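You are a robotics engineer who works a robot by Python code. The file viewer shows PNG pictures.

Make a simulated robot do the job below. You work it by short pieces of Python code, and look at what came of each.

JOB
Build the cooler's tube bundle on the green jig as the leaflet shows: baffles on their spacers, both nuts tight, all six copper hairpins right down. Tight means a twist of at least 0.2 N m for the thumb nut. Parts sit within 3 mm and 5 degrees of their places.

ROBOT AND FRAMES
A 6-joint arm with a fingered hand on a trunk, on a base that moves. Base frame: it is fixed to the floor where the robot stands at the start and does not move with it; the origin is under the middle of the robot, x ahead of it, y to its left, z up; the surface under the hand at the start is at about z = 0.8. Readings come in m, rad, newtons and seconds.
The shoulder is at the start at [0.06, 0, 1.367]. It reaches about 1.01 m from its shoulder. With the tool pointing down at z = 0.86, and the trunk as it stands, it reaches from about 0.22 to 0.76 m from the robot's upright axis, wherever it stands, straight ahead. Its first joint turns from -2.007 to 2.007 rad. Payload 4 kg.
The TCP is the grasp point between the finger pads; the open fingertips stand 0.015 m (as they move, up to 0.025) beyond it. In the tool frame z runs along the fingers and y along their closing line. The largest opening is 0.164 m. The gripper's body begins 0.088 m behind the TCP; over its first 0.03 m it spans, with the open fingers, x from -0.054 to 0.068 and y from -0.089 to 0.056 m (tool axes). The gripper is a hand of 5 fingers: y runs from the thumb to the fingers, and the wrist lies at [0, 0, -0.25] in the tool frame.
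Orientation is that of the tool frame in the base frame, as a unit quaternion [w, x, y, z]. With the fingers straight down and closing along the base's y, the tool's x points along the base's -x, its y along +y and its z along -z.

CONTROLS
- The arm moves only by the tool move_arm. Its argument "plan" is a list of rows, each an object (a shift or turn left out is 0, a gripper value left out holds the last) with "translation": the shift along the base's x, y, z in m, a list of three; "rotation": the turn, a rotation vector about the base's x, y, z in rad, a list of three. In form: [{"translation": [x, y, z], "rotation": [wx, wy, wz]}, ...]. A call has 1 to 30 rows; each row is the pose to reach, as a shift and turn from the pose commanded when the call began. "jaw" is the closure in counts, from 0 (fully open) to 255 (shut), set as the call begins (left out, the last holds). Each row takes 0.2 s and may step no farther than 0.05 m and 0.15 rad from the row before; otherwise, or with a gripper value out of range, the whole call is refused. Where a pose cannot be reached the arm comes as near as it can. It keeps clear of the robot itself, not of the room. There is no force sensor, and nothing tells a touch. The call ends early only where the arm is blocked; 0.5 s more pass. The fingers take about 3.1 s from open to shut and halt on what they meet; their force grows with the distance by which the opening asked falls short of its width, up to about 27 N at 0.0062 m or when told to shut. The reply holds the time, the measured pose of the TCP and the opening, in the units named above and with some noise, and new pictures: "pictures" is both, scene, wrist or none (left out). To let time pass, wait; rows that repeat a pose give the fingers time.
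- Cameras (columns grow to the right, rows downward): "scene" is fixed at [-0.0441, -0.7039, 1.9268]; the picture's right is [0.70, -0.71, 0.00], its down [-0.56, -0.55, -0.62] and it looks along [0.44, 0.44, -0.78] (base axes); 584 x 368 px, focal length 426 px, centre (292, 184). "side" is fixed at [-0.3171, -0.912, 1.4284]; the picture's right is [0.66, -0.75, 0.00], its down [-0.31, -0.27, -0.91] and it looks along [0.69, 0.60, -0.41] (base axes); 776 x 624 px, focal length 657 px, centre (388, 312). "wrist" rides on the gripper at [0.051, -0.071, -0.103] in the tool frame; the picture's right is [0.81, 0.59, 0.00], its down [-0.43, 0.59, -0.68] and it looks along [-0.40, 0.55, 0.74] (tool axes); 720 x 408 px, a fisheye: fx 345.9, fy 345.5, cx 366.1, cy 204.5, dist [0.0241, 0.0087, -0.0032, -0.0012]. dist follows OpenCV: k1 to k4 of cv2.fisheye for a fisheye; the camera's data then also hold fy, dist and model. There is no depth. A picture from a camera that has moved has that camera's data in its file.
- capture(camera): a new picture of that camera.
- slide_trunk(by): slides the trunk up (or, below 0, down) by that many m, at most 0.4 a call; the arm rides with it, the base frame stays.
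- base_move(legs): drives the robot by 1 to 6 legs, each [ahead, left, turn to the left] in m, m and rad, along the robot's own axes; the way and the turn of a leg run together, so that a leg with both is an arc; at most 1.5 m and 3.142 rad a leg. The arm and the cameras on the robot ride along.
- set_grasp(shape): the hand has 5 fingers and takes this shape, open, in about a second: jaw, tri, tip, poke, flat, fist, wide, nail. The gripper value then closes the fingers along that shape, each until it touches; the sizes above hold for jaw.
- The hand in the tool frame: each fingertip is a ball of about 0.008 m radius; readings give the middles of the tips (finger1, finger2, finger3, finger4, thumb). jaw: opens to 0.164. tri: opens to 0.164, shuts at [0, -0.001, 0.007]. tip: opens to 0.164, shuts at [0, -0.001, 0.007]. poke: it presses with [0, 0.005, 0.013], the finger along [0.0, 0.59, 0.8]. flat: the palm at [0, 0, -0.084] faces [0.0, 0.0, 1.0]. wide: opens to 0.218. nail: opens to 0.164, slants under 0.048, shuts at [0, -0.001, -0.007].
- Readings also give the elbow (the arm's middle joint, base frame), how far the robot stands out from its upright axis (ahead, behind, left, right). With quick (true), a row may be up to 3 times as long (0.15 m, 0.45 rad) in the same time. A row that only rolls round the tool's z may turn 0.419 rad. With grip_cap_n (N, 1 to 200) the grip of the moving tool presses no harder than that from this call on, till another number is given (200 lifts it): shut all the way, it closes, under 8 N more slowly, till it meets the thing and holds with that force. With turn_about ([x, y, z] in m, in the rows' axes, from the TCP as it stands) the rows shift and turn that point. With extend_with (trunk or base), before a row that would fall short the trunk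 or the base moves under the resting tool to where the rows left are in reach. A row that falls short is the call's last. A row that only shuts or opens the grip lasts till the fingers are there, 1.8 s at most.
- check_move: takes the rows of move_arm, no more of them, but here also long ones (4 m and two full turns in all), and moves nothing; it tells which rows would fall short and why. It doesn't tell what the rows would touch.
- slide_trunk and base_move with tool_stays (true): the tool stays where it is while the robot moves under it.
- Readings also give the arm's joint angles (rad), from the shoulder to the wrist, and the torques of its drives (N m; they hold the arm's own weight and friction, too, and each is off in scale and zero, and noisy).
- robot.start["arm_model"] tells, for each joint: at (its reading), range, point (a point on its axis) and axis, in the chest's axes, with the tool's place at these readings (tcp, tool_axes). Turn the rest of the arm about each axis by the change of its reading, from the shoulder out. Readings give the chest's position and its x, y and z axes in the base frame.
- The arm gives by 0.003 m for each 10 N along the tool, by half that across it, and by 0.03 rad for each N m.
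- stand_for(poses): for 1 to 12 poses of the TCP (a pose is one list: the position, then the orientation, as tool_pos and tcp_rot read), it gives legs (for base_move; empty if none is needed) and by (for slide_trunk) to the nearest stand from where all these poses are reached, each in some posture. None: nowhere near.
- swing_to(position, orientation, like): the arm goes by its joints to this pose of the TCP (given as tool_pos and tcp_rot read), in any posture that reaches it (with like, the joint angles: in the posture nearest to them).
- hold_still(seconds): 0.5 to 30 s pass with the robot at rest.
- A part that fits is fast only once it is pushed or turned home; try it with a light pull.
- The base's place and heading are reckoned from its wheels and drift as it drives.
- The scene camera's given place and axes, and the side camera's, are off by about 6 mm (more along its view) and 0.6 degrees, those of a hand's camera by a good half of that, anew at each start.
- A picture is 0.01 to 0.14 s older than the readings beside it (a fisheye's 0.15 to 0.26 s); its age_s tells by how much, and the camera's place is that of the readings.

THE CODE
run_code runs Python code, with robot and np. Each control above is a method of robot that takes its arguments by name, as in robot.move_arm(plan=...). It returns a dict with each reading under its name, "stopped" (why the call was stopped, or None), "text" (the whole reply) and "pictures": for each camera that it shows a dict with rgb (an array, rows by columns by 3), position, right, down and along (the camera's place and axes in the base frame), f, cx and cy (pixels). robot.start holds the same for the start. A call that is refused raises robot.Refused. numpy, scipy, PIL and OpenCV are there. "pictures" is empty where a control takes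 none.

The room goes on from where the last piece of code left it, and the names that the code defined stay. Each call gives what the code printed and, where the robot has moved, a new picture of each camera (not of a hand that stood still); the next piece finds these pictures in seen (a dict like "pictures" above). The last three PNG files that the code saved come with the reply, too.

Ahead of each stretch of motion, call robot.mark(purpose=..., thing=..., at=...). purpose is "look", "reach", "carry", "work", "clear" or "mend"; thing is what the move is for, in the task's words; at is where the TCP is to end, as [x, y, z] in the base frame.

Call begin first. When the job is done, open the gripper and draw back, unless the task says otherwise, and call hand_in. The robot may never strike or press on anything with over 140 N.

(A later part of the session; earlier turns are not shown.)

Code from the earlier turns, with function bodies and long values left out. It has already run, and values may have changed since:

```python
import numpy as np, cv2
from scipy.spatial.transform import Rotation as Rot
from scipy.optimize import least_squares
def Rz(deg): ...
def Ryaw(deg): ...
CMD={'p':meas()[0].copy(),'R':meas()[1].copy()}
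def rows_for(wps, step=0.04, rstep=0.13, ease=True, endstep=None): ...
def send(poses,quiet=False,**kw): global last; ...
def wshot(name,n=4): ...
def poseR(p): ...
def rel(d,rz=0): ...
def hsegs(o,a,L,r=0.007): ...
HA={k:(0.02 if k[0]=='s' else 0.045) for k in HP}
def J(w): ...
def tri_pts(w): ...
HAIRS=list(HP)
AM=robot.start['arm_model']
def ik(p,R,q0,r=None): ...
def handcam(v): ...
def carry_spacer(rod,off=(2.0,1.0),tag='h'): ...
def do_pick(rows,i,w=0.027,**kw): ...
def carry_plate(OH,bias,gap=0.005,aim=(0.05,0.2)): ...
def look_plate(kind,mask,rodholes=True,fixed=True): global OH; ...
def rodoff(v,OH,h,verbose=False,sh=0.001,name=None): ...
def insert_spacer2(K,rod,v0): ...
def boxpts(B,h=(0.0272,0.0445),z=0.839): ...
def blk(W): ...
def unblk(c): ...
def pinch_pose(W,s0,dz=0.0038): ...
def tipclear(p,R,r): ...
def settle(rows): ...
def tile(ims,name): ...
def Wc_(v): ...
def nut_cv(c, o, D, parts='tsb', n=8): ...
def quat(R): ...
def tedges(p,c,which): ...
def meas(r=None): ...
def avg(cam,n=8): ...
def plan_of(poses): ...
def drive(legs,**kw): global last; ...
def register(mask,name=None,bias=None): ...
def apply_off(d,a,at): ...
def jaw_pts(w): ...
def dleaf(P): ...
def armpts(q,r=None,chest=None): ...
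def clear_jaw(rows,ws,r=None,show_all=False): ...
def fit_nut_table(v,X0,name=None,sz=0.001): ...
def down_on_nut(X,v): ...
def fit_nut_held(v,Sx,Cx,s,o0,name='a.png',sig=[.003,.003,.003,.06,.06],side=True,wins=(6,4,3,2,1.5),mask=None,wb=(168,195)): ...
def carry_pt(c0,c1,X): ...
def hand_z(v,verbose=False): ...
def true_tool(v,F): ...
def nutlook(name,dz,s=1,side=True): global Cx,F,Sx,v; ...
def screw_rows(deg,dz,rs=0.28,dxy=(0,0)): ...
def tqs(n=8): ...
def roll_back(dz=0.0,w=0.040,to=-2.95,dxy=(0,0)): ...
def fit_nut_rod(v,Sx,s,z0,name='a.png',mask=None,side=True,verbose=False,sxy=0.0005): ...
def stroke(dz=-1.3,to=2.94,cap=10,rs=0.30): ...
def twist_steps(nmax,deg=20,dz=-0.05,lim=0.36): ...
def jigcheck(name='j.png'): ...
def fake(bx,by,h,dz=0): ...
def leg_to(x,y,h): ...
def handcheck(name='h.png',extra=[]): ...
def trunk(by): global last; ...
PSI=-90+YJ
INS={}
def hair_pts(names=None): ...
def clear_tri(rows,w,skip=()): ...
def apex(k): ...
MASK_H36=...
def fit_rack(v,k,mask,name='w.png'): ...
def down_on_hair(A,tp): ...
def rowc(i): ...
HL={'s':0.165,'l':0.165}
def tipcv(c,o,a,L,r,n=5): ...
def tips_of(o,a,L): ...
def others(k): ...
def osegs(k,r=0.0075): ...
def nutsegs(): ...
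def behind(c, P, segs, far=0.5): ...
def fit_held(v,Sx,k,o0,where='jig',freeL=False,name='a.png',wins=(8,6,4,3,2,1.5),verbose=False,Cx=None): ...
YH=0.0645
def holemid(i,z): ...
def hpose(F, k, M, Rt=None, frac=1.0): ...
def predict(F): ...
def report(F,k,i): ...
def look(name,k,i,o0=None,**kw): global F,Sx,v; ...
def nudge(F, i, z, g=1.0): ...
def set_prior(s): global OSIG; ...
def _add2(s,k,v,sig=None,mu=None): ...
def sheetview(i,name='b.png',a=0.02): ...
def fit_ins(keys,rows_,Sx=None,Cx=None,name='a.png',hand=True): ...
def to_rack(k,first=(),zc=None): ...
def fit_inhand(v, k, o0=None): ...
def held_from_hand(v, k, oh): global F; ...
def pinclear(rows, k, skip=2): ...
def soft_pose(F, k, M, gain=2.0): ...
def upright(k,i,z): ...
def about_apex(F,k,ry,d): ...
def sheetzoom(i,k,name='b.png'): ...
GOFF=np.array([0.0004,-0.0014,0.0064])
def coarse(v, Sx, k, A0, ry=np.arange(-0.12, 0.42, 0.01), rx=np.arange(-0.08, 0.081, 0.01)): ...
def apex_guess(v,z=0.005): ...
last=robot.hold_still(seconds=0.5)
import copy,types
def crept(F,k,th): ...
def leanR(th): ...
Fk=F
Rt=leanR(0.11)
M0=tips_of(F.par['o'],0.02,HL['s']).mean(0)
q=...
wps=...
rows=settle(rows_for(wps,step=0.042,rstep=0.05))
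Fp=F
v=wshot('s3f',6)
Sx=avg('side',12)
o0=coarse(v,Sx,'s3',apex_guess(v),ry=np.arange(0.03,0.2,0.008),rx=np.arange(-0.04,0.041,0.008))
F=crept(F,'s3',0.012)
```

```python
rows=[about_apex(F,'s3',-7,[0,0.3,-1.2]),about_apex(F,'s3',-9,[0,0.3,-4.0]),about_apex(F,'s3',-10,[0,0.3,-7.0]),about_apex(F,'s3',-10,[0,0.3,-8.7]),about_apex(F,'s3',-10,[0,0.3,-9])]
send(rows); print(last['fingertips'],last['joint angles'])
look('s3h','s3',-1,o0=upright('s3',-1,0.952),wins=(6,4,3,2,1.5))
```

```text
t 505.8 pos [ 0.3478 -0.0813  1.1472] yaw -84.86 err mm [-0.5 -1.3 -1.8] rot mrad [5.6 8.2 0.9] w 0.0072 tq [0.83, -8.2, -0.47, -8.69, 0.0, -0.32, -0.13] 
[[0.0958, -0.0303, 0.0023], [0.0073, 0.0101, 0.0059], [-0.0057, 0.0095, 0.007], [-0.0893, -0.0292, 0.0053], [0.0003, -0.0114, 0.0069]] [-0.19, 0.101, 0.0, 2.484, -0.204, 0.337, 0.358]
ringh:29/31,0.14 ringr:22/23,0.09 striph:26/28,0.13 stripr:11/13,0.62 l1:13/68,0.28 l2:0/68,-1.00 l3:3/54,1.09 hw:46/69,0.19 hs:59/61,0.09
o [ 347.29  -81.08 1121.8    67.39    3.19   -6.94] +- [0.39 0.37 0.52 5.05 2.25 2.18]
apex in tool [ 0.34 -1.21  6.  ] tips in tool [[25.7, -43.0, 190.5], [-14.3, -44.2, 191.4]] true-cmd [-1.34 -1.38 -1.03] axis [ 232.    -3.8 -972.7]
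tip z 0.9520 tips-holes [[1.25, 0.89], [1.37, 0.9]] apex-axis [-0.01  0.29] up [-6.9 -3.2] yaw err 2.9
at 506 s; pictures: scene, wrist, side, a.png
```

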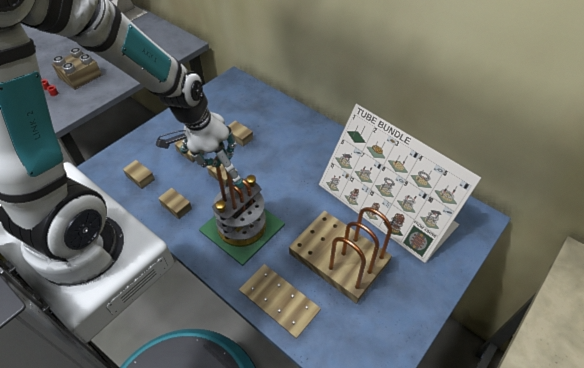

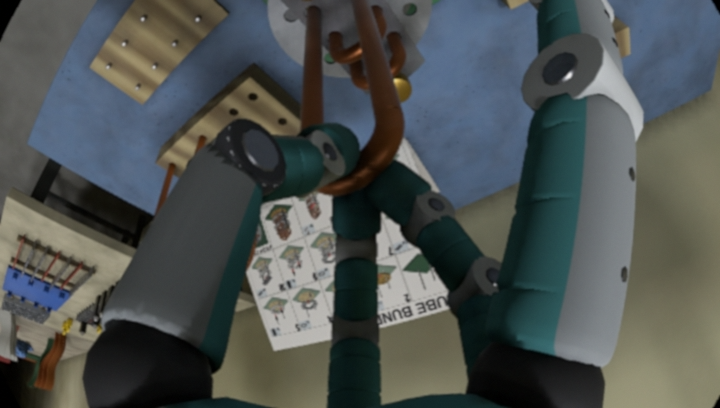

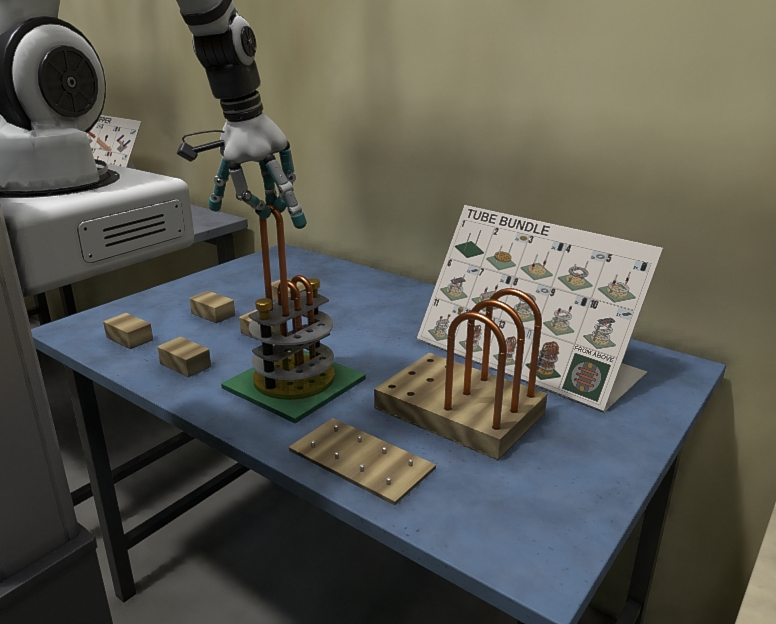

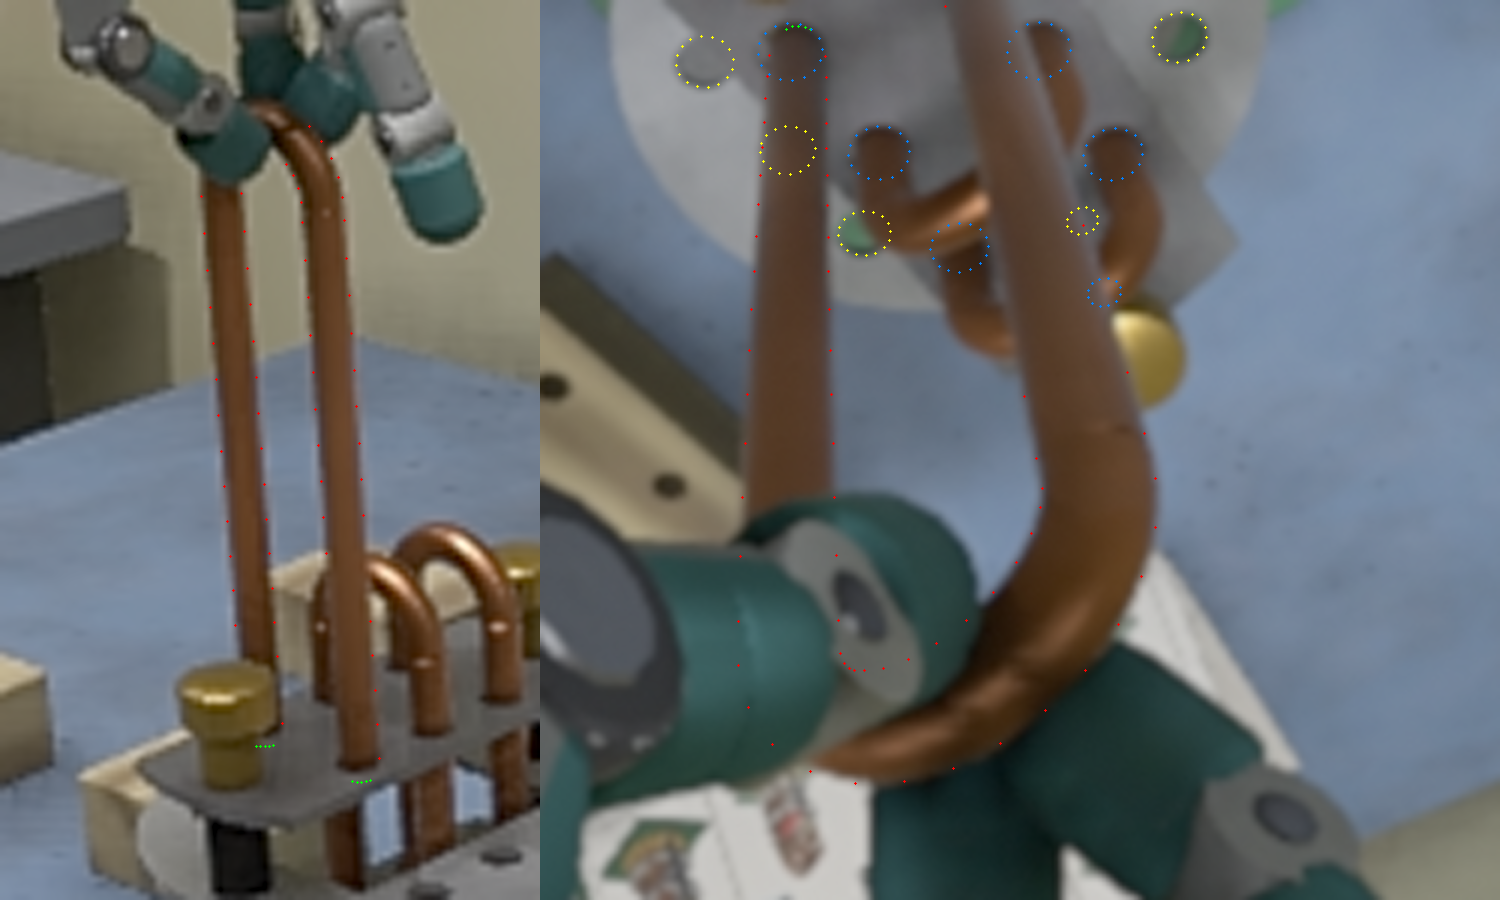

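```python
import inspect
report(F,'s3',-1)
rows=settle(rows_for([about_apex(F,'s3',110,[-1.8,-0.4,-60])],step=0.008,rstep=0.015))
robot.mark(purpose='carry',thing='small copper hairpin',at=rows[-1][0].tolist())
send(rows)
set_prior(0.01); look('s3i','s3',-1,o0=upright('s3',-1,0.892)+[-0.002,0,0,0,0,-0.01])
```

```text
tip z 0.9520 tips-holes [[1.25, 0.89], [1.37, 0.9]] apex-axis [-0.01  0.29] up [-6.9 -3.2] yaw err 2.9
t 508.5 pos [ 0.3481 -0.0819  1.0854] yaw -84.61 err mm [ 1.  -1.5 -3.5] rot mrad [7.9 0.6 1.5] w 0.0078 tq [-0.33, -10.17, -0.41, -6.51, -0.03, 0.08, -0.06] 
h:45/47,0.15 ringr:26/29,0.11 striph:27/30,0.17 stripr:19/21,0.66 jig:12/13,0.23 l1:0/67,-1.00 l2:0/68,-1.00 l3:32/59,0.83 hw:24/44,0.15 hs:40/43,0.10
o [ 345.9   -82.   1060.33   66.38   -3.17   -2.27] +- [0.35 0.25 0.51 6.03 2.52 3.3 ]
apex in tool [ 1.09 -1.82  6.02] tips in tool [[25.0, -24.9, 193.9], [-14.9, -26.2, 194.6]] true-cmd [-0.19 -2.44 -2.39] axis [ 128.7  -11.8 -991.6]
tip z 0.8905 tips-holes [[-0.92, -1.11], [-0.85, -1.1]] apex-axis [-1.31 -0.5 ] up [-2.3  3.2] yaw err 1.9
at 508 s; pictures: scene, wrist, side, a.png
```

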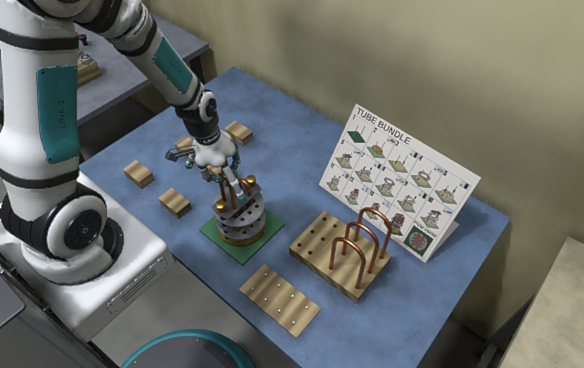

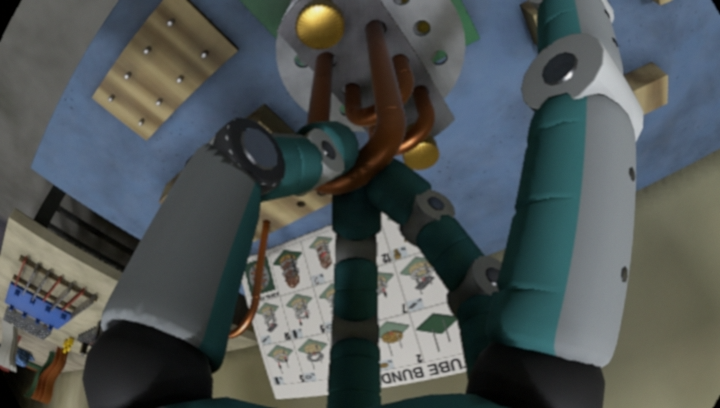

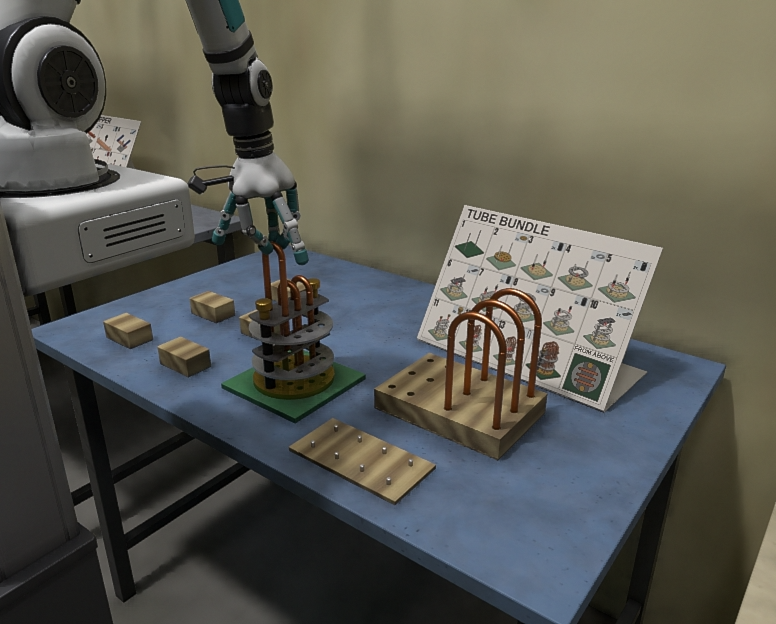

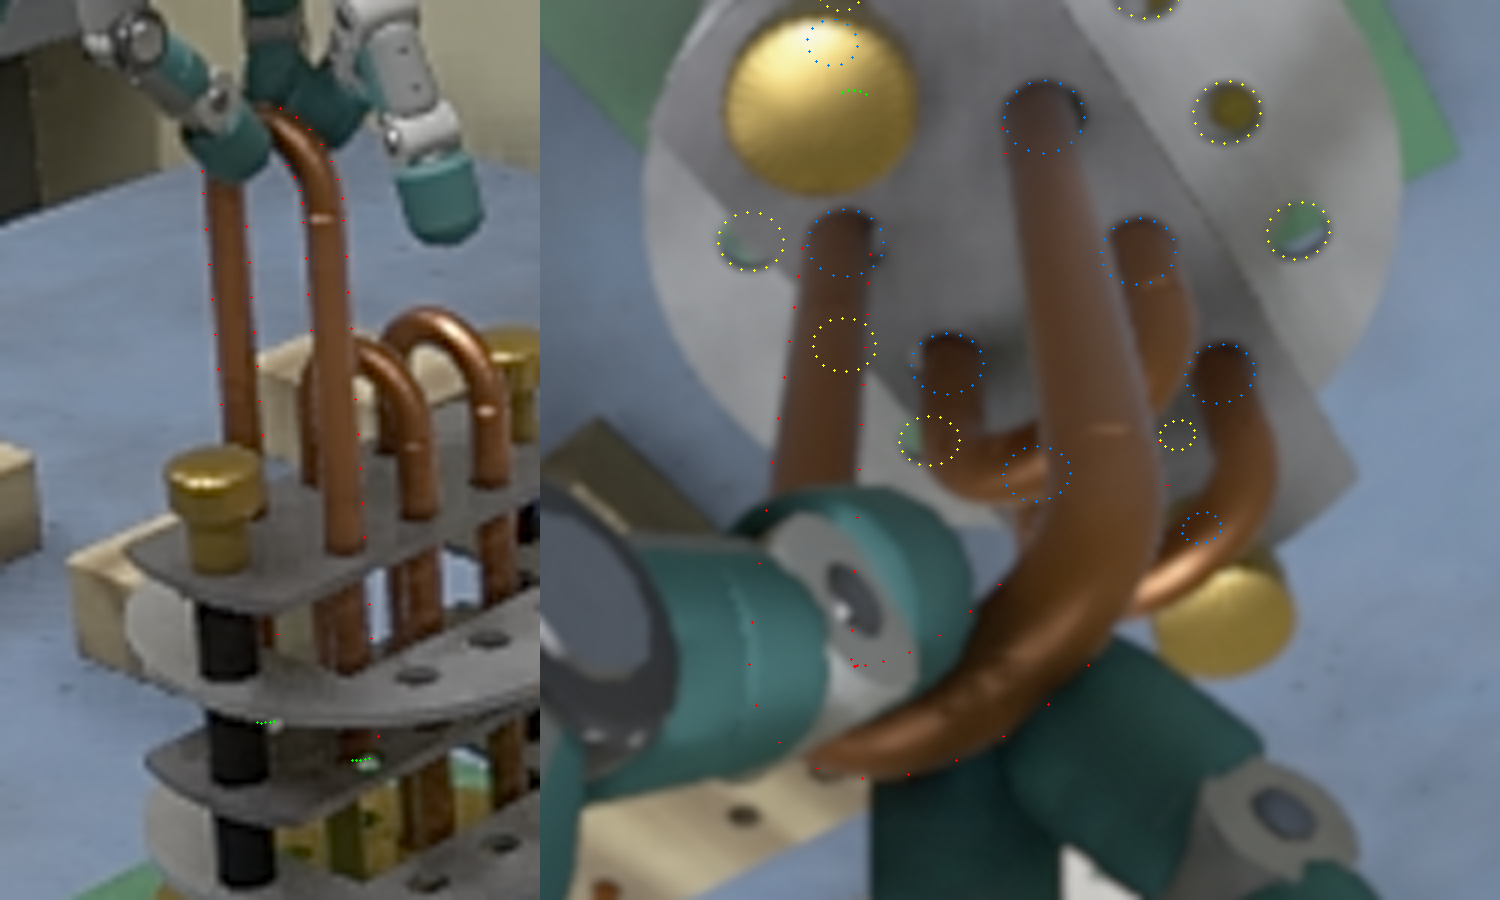

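```python
rows=settle([rel([0.2,0.5,-0.8]),rel([0.25,0.55,-3.5]),rel([0.25,0.55,-7.0])])
send(rows)
set_prior(0.01); look('s3j','s3',-1)
```

```text
t 510.0 pos [ 0.3478 -0.082   1.0797] yaw -84.61 err mm [ 0.4 -2.2 -2.2] rot mrad [7.9 0.6 1.5] w 0.0075 tq [0.19, -10.58, -0.64, -6.44, -0.11, 0.02, -0.07] 
h:46/46,0.15 ringr:25/29,0.07 striph:27/31,0.21 stripr:19/22,0.76 jig:13/14,0.29 l1:0/67,-1.00 l2:0/68,-1.00 l3:33/58,1.03 hw:20/41,0.17 hs:36/38,0.08
o [ 345.82  -82.01 1053.89   72.55    2.11   -4.38] +- [0.34 0.25 0.5  5.97 2.8  3.33]
apex in tool [ 0.01 -1.9   6.06] tips in tool [[25.3, -24.6, 193.9], [-14.7, -25.6, 194.9]] true-cmd [-0.59 -2.02 -1.81] axis [ 128.8  -14.  -991.6]
tip z 0.8841 tips-holes [[-0.76, -0.23], [-0.43, -0.21]] apex-axis [-1.43 -0.62] up [-4.4 -2.1] yaw err 8.1
at 510 s; pictures: scene, wrist, side, a.png
```

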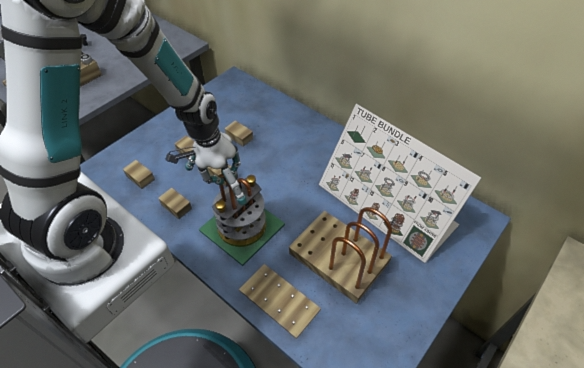

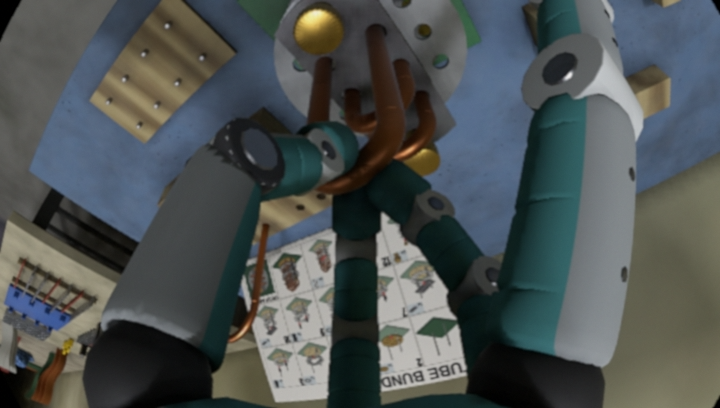

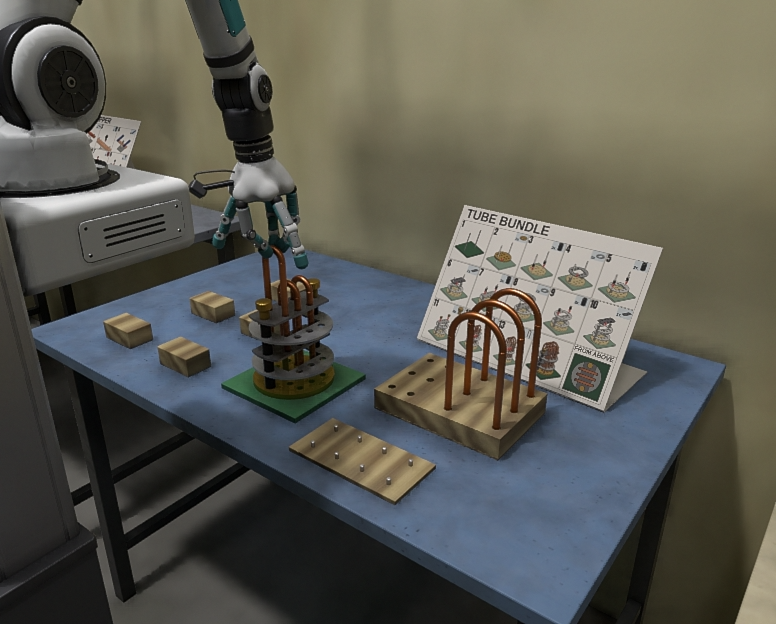

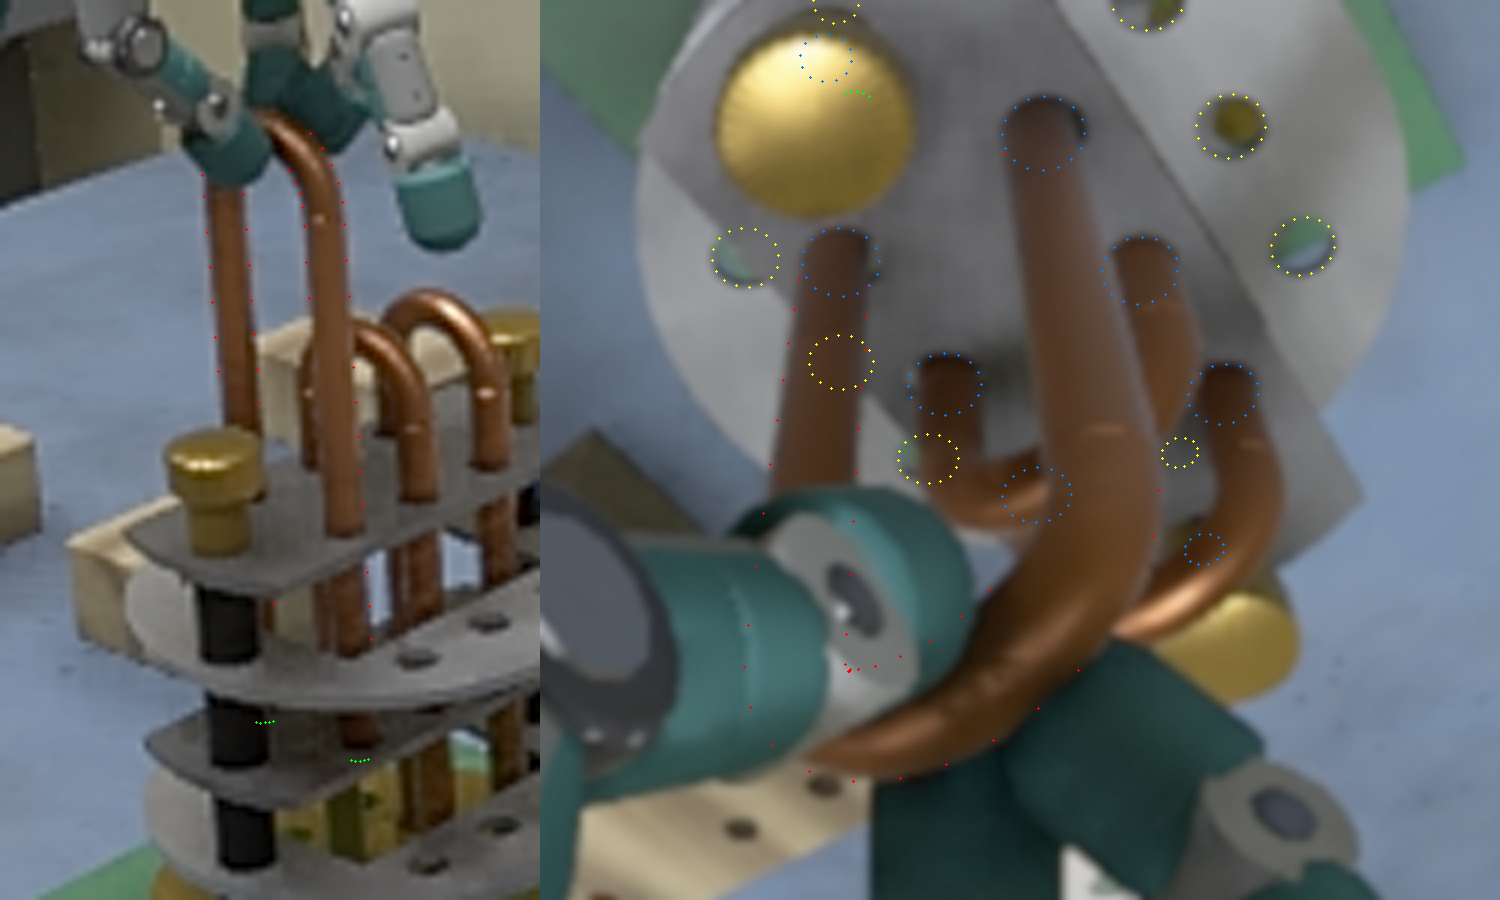

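```python
rows=settle(rows_for([about_apex(F,'s3',110,[0.5,0.3,-60])],step=0.008,rstep=0.015))
clear_tri(rows+[(rows[-1][0]-[0,0,0.015],rows[-1][1])],0.008,skip=('s3',))
robot.mark(purpose='carry',thing='small copper hairpin',at=rows[-1][0].tolist())
send(rows)
set_prior(0.005); look('s3k','s3',-1,o0=upright('s3',-1,0.8235)+[-0.001,0,0,0,0,-0.003])
```

```text
{'leaf': (359.7, 11), 'stack': (33.9, 11), 'nuts': (5.0, 11), 'hair': (213.3, 11)}
t 512.7 pos [ 0.3509 -0.0815  1.0185] yaw -84.45 err mm [ 2.3 -2.  -3.3] rot mrad [4.3 0.9 0.4] w 0.0064 tq [-0.25, -12.35, -0.35, -5.13, -0.05, 0.34, -0.12] 
 ringr:30/35,0.11 striph:21/22,0.31 stripr:27/33,0.66 jig:20/20,0.22 l1:0/68,-1.00 l2:0/68,-1.00 l3:30/58,1.01 hw:4/23,0.11 hs:16/17,0.18 ts:0/5,-1.00
o [346.12 -82.04 994.01  63.01   0.78  -2.87] +- [ 0.41  0.32  0.68 10.29  4.29  4.08]
apex in tool [-0.25 -2.54  6.29] tips in tool [[24.6, -4.5, 195.5], [-15.4, -5.8, 196.5]] true-cmd [-0.15 -1.98 -1.45] axis [  19.1  -23.2 -999.5]
tip z 0.8242 tips-holes [[-0.52, -0.47], [-0.58, -0.47]] apex-axis [-1.1  -0.62] up [-2.9 -0.8] yaw err -1.5
at 513 s; pictures: scene, wrist, side, a.png
```

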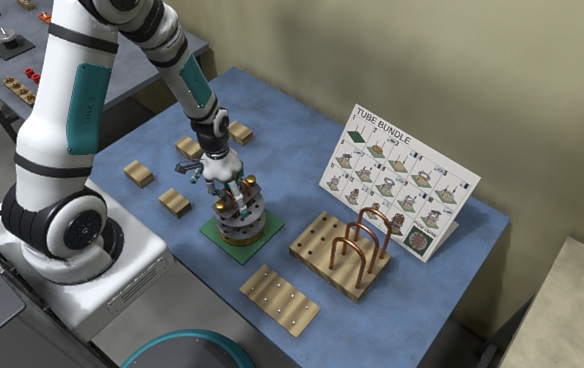

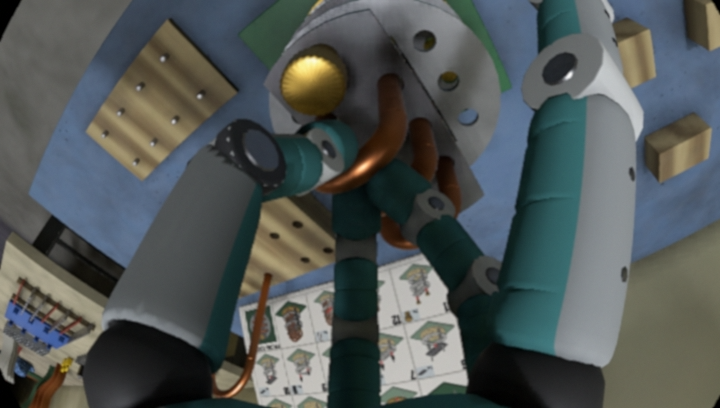

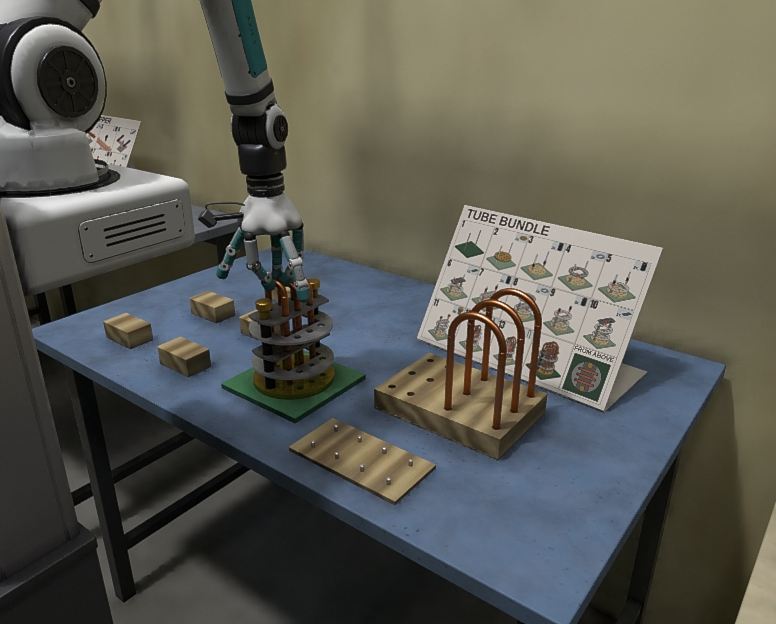

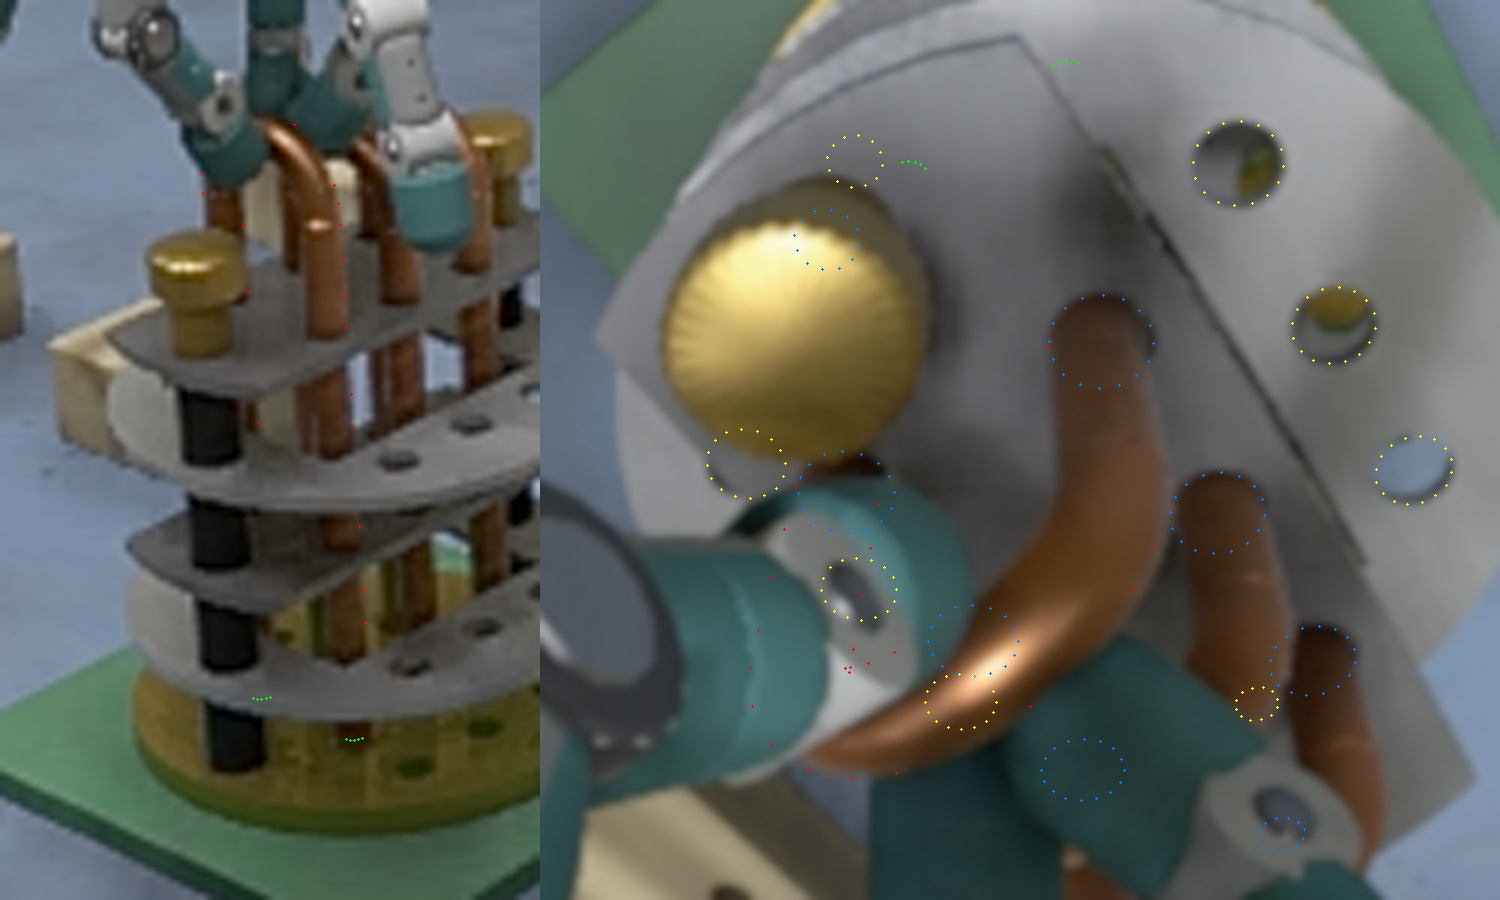

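```python
rows=settle([rel([0.1,0.2,-2.5]),rel([0.15,0.25,-5.5]),rel([0.15,0.25,-9]),rel([0.15,0.25,-12.5]),rel([0.15,0.25,-15.6])])
robot.mark(purpose='work',thing='small copper hairpin',at=rows[-1][0].tolist())
send(rows)
set_prior(0.005); look('s3l','s3',-1,o0=upright('s3',-1,0.8110)+[-0.0005,0,0,0,0,0])
```

```text
t 514.2 pos [ 0.349  -0.0807  1.0125] yaw -84.45 err mm [ 0.2 -1.5  6.3] rot mrad [4.3 0.9 0.4] w 0.0055 tq [2.17, -6.68, -0.45, -1.46, -0.15, -0.22, -0.08] 
gh:48/48,0.21 ringr:33/43,0.20 striph:22/29,0.41 stripr:24/31,0.37 jig:20/21,0.31 l1:0/68,-1.00 l2:0/68,-1.00 l3:31/57,0.65 hw:4/18,0.09 hs:16/20,0.59
o [348.19 -82.99 984.7   61.81   1.88   2.69] +- [ 0.42  0.33  0.57 12.17  4.75  4.57]
apex in tool [-2.79 -0.14  7.36] tips in tool [[22.5, -3.6, 196.5], [-17.4, -5.0, 197.6]] true-cmd [-0.8  -0.88  5.81] axis [  21.8  -24.  -999.5]
tip z 0.8149 tips-holes [[0.62, -1.23], [0.51, -1.24]] apex-axis [ 1.08 -1.59] up [ 2.7 -1.9] yaw err -2.7
at 514 s; pictures: scene, wrist, side, a.png
```

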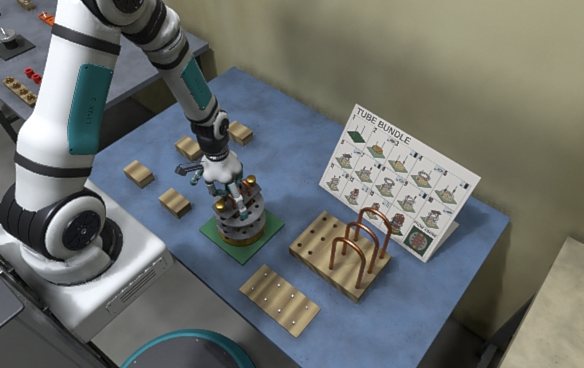

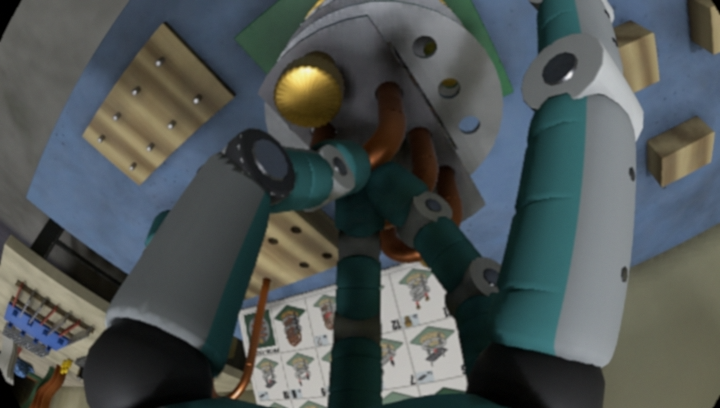

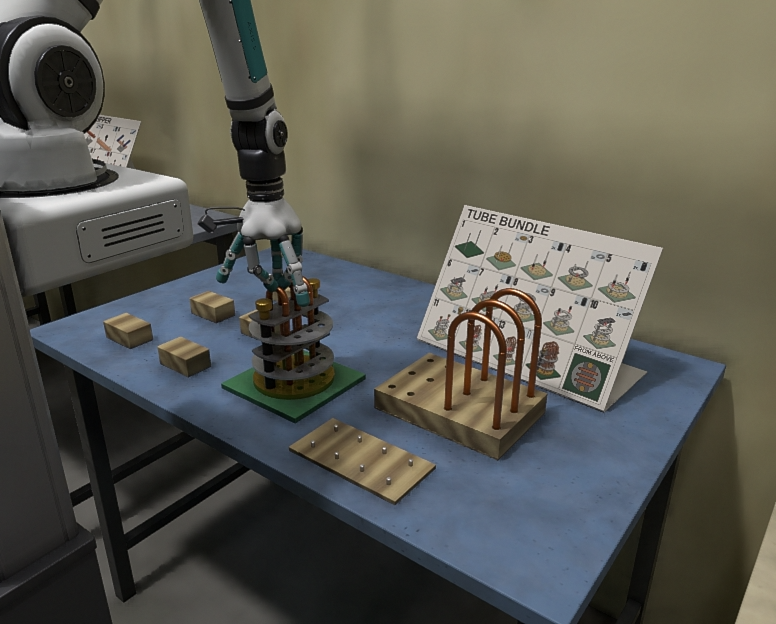

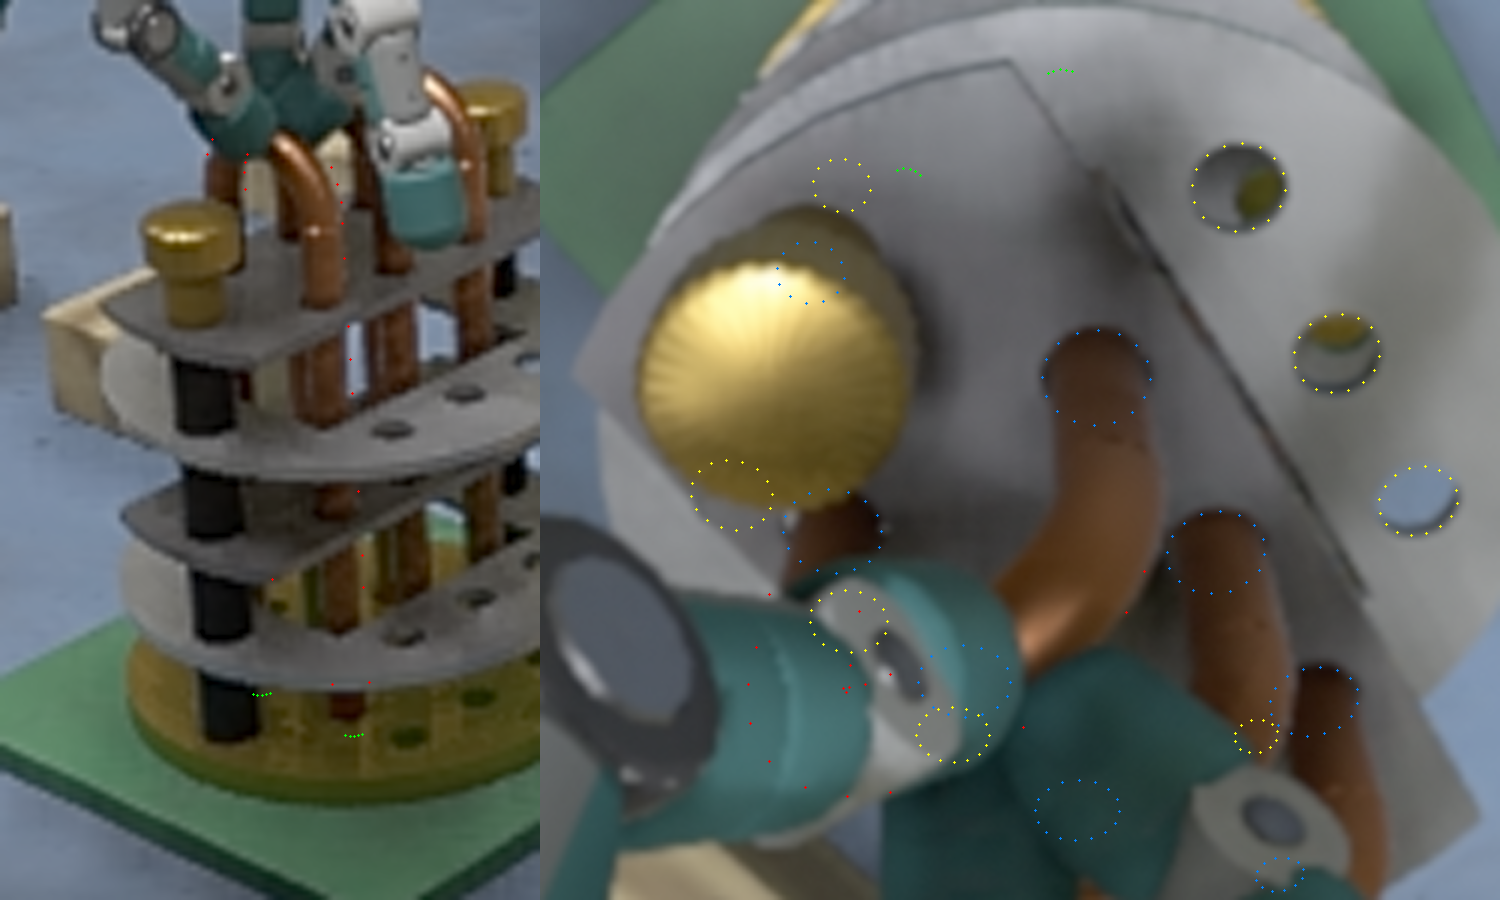

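```python
INS['s3']=upright('s3',-1,0.8108)
Fi=fit_ins(['s1','s2','s3'],[1,0,-1])
print(np.array(last['fingertips']))
```

```text
s1s:11/12,0.21 s1c:23/26,0.76 s2s:5/5,0.04 s2c:0/4,-1.00 s3s:18/18,0.07 s3c:11/13,0.29
hr [5.62] +- [0.13]
s1 [407.36 -77.79 982.22  67.55   0.09   0.18] +- [0.55 0.63 2.13 9.21 3.99 3.99]
s2 [376.65 -79.11 981.56  65.66   0.15   0.21] +- [0.58 0.66 1.01 9.42 3.99 3.99]
s3 [347.78 -81.95 980.93  66.02  -0.05   0.04] +- [0.51 0.63 0.66 8.62 3.99 3.94]
[[ 0.0958 -0.0303  0.0023]
 [ 0.0055  0.0091  0.0058]
 [-0.0037  0.0069  0.0058]
 [-0.0893 -0.0292  0.0053]
 [ 0.     -0.005   0.0033]]
at 514 s; pictures: a.png
```

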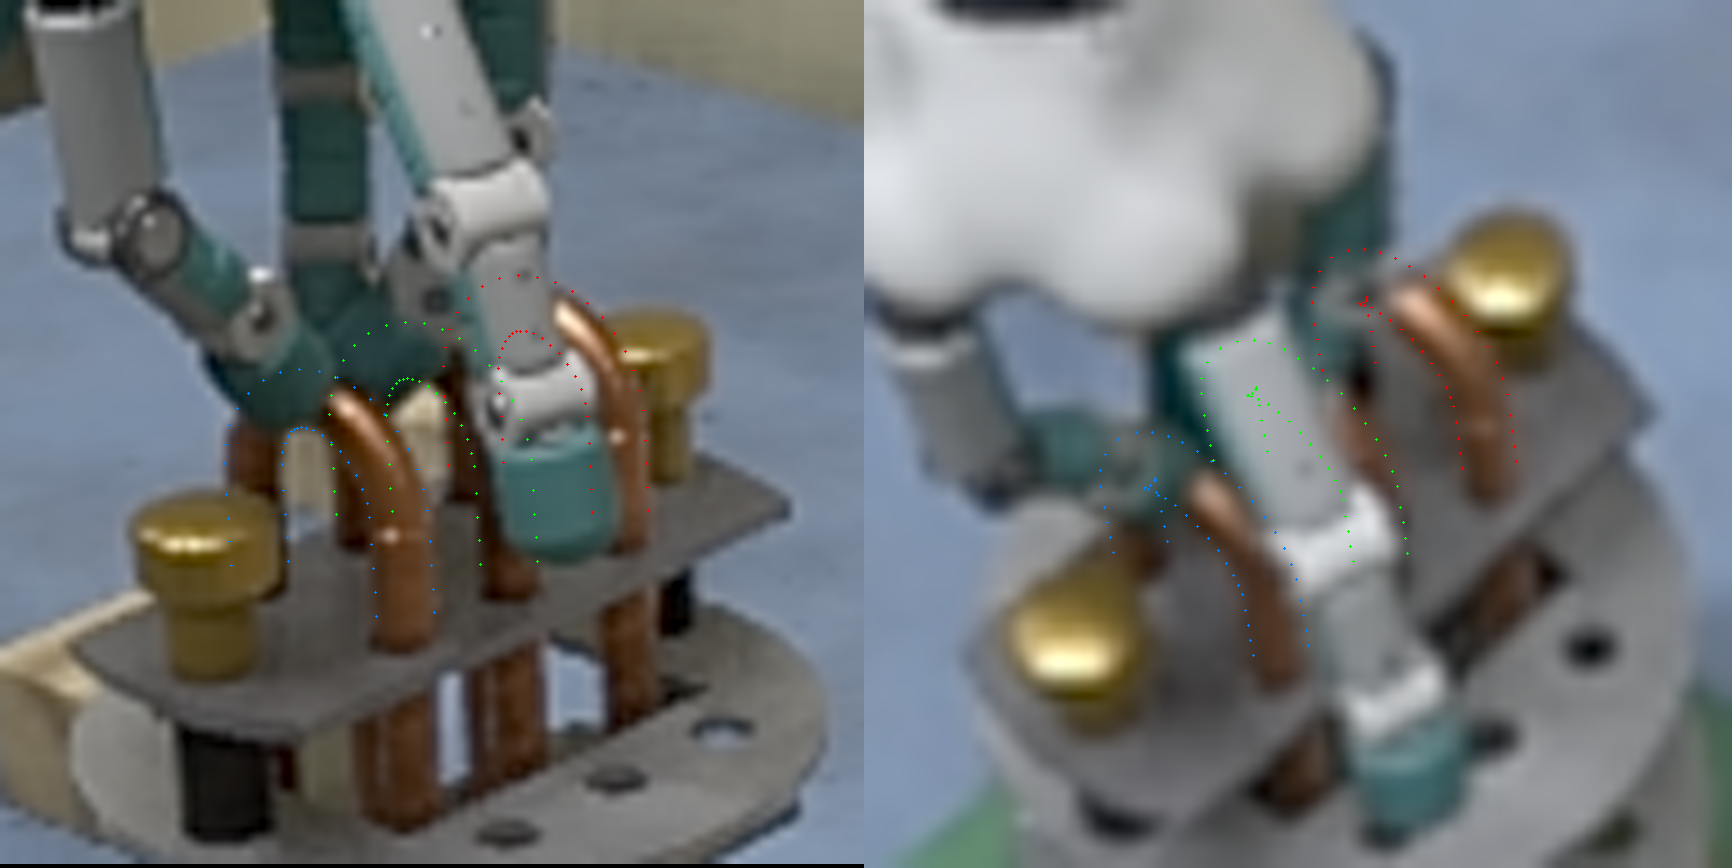

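```python
def segpts(S,ds=0.003): return np.array([a+(b-a)*s for a,b,_ in S for s in np.linspace(0,1,max(2,int(np.linalg.norm(b-a)/ds)))])
for side in (1,-1):
    H=segpts(hsegs(upright('l1',side,0.8108),0.045,0.06,0.0055))
    A=holemid(0,1.0256)
    for tilt in (-0.1,0,0.1):
        out=[]
        for dz in (0,2,4,6,8,10,14):
            R=Rot.from_rotvec(Rz(np.degrees(YH))@[0,-tilt,0]).as_matrix()@Ryaw(PSI); p=A+[0,0,dz*1e-3]-R@GOFF
            Q=tri_pts(0.008); P=Q[:,:3]@R.T+p; out.append((np.linalg.norm(P[:,None]-H[None],axis=2)-Q[:,3][:,None]-0.0055).min()*1e3)
        print(side,tilt,np.round(out,1))
```

```text
1 -0.1 [0.7 1.9 2.9 4.  5.2 6.2 8.4]
1 0 [2.1 3.  4.  5.  5.8 6.8 9.1]
1 0.1 [3.2 4.1 4.8 5.5 6.4 7.4 9.8]
-1 -0.1 [2.  3.  4.  5.1 6.2 7.1 9.4]
-1 0 [0.2 1.5 2.8 3.8 5.  6.3 8.7]
-1 0.1 [-1.5 -0.4  1.   2.5  3.8  5.1  7.9]
at 514 s; pictures: none, as the robot has not moved
```

```python
q0=np.array(last['joints']) if 'joints' in last else None
print([k for k in last.keys()]); 
print(robot.start['arm_model'])
```

```text
['stopped', 'text', 'time_s', 'tool_pos', 'tcp_rot', 'gripper_width', 'shape', 'fingertips', 'joint angles', 'joint torques', 'elbow', "joints allow a turn about the tool's z of", 'trunk travel left (down, up)', 'robot x, y, heading', 'stands out', 'chest position', 'chest axes', 'pictures']
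{'at': [-1.0369, 0.15376, 0.0, 2.02336, 0.00052, 0.96342, -0.53407], 'range': [[-1.95477, 1.95477], [-0.31416, 2.70526], [0.0, 0.0], [0.03491, 2.56563], [-2.86234, 2.86234], [-1.41372, 1.41372], [-3.00197, 3.00197]], 'point': [[0.0595, -0.0026, -0.0997], [0.0595, -0.0028, 0.0003], [0.0677, 0.011, 0.105], [0.1065, 0.0762, 0.3432], [0.1719, 0.1869, 0.3017], [0.2868, 0.3816, 0.1455], [0.2869, 0.3819, 0.0755]], 'axis': [[0.0004, 0.002, -1.0], [-0.8609, 0.5088, 0.0007], [0.0, 0.0, 0.0], [-0.8609, 0.5088, 0.0007], [0.4183, 0.7085, -0.5684], [-0.8607, 0.5091, 0.0012], [0.0004, 0.003, -1.0]], 'slides': [False, False, False, False, False, False, False], 'tcp': [0.2869, 0.3824, -0.1046], 'tool_axes': [[-1.0, 0.0, -0.0004], [0.0, 1.0, 0.003], [0.0004, 0.003, -1.0]]}
at 514 s; pictures: none, as the robot has not moved
```

```python
q0=np.array(last['joint angles']); print(q0, last['trunk travel left (down, up)'])
def tiltR(t): return Rot.from_rotvec(Rz(np.degrees(YH))@[0,-t,0]).as_matrix()@Ryaw(PSI)
for x,y in ((0.48,-0.075),(0.407,-0.078),(0.377,-0.08),(0.347,-0.081)):
    for z in (1.145,1.19,1.24):
        print(x,z,[ (t,np.round(ik(np.array([x,y,z]),tiltR(t),q0,last)[0][[3,4,5,6]],2).tolist()) for t in (0,0.23)])
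print(tiltR(0.2)[:,2])
```

```text
[-0.166  0.586  0.     2.278 -0.11   0.264  0.253] [-0.896, 0.094]
0.48 1.145 [(0, [1.87, -0.0, 0.77, 0.11]), (0.23, [2.07, -0.07, 0.45, 0.18])]
0.48 1.19 [(0, [1.86, -0.0, 0.86, 0.11]), (0.23, [2.06, -0.06, 0.55, 0.17])]
0.48 1.24 [(0, [1.83, -0.0, 0.97, 0.11]), (0.23, [2.02, -0.05, 0.67, 0.16])]
0.407 1.145 [(0, [2.12, -0.0, 0.67, 0.14]), (0.23, [2.3, -0.1, 0.37, 0.24])]
0.407 1.19 [(0, [2.1, -0.0, 0.78, 0.14]), (0.23, [2.28, -0.08, 0.49, 0.22])]
0.407 1.24 [(0, [2.07, -0.0, 0.9, 0.14]), (0.23, [2.25, -0.06, 0.63, 0.2])]
0.377 1.145 [(0, [2.21, -0.0, 0.64, 0.15]), (0.23, [2.39, -0.12, 0.35, 0.27])]
0.377 1.19 [(0, [2.2, -0.0, 0.76, 0.14]), (0.23, [2.37, -0.09, 0.48, 0.24])]
0.377 1.24 [(0, [2.16, -0.0, 0.89, 0.14]), (0.23, [2.33, -0.07, 0.62, 0.22])]
0.347 1.145 [(0, [2.31, -0.0, 0.61, 0.16]), (0.23, [2.48, -0.14, 0.32, 0.31])]
0.347 1.19 [(0, [2.29, -0.0, 0.74, 0.16]), (0.23, [2.46, -0.1, 0.46, 0.27])]
0.347 1.24 [(0, [2.25, -0.0, 0.87, 0.16]), (0.23, [2.42, -0.07, 0.62, 0.24])]
[ 0.1983  0.0128 -0.9801]
at 514 s; pictures: none, as the robot has not moved
```

```python
HAIRS.remove('s3')
rows,A1=to_rack('l1',first=[(CMD['p']+[0,0,0.024],CMD['R'],0.016)],zc=1.072)
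print([np.round(r[0],3).tolist() for r in rows[:6]], rows[-1][0])
robot.mark(purpose='reach',thing='large copper hairpin',at=(rows[-1][0]-[0,0,0.03]).tolist())
send(rows,jaw=J(0.036))
v=wshot('l1a'); F,A,tp,tR=fit_rack(v,'l1',MASK_H36)
Fi=fit_ins(['s1','s2','s3'],[1,0,-1],hand=False)
```

```text
19
{'leaf': (281.5, 16), 'stack': (71.8, 0), 'nuts': (41.4, 0), 'hair': (24.2, 16)}
{'leaf': (266.7, 0), 'stack': (171.5, 0), 'nuts': (224.7, 0), 'hair': (22.0, 0)}
[[0.349, -0.079, 1.014], [0.349, -0.079, 1.029], [0.35, -0.084, 1.045], [0.352, -0.089, 1.061], [0.357, -0.108, 1.07], [0.366, -0.138, 1.072]] [ 0.4513 -0.424   1.0555]
t 518.7 pos [ 0.4519 -0.4266  1.0537] yaw -86.39 err mm [ 0.5 -2.5 -1.8] rot mrad [ 4.3 -1.3 -4. ] w 0.0351 tq [-0.66, -16.17, -0.16, -8.42, -0.12, 0.17, -0.02] 
l1:45/67,0.29 l2:39/56,0.39 l3:32/52,0.17
n [ 0.18  0.49 -2.97 -0.72 -0.31  0.12] +- [2.55 2.21 2.69 0.58 0.6  0.56]
hr [5.6] +- [0.05]
apex [ 0.4499 -0.426   1.0182] apex-tool [ -2.03   0.93 -35.79] true-cmd [ 0.61 -2.86 -1.58] hair yaw 3.9133738398028175 tilt [ 1.7695 -0.5301] tool yaw -86.21017600425745 axis [   0.2549    4.6663 -999.9891]
s1s:43/43,0.15 s1c:46/49,0.50 s2s:28/28,0.17 s2c:41/43,0.25 s3s:29/29,0.11 s3c:41/43,0.25
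hr [5.64] +- [0.08]
s1 [407.28 -77.69 980.64  66.55   0.01   0.12] +- [0.5  0.58 0.4  8.16 3.98 3.9 ]
s2 [376.66 -79.07 981.05  67.92   0.1    0.2 ] +- [0.49 0.6  0.43 8.3  3.98 3.91]
s3 [346.76 -81.09 980.67  63.58   0.04   0.05] +- [0.47 0.59 0.42 8.09 3.98 3.93]
at 519 s; pictures: scene, wrist, side, w.png, a.png
```

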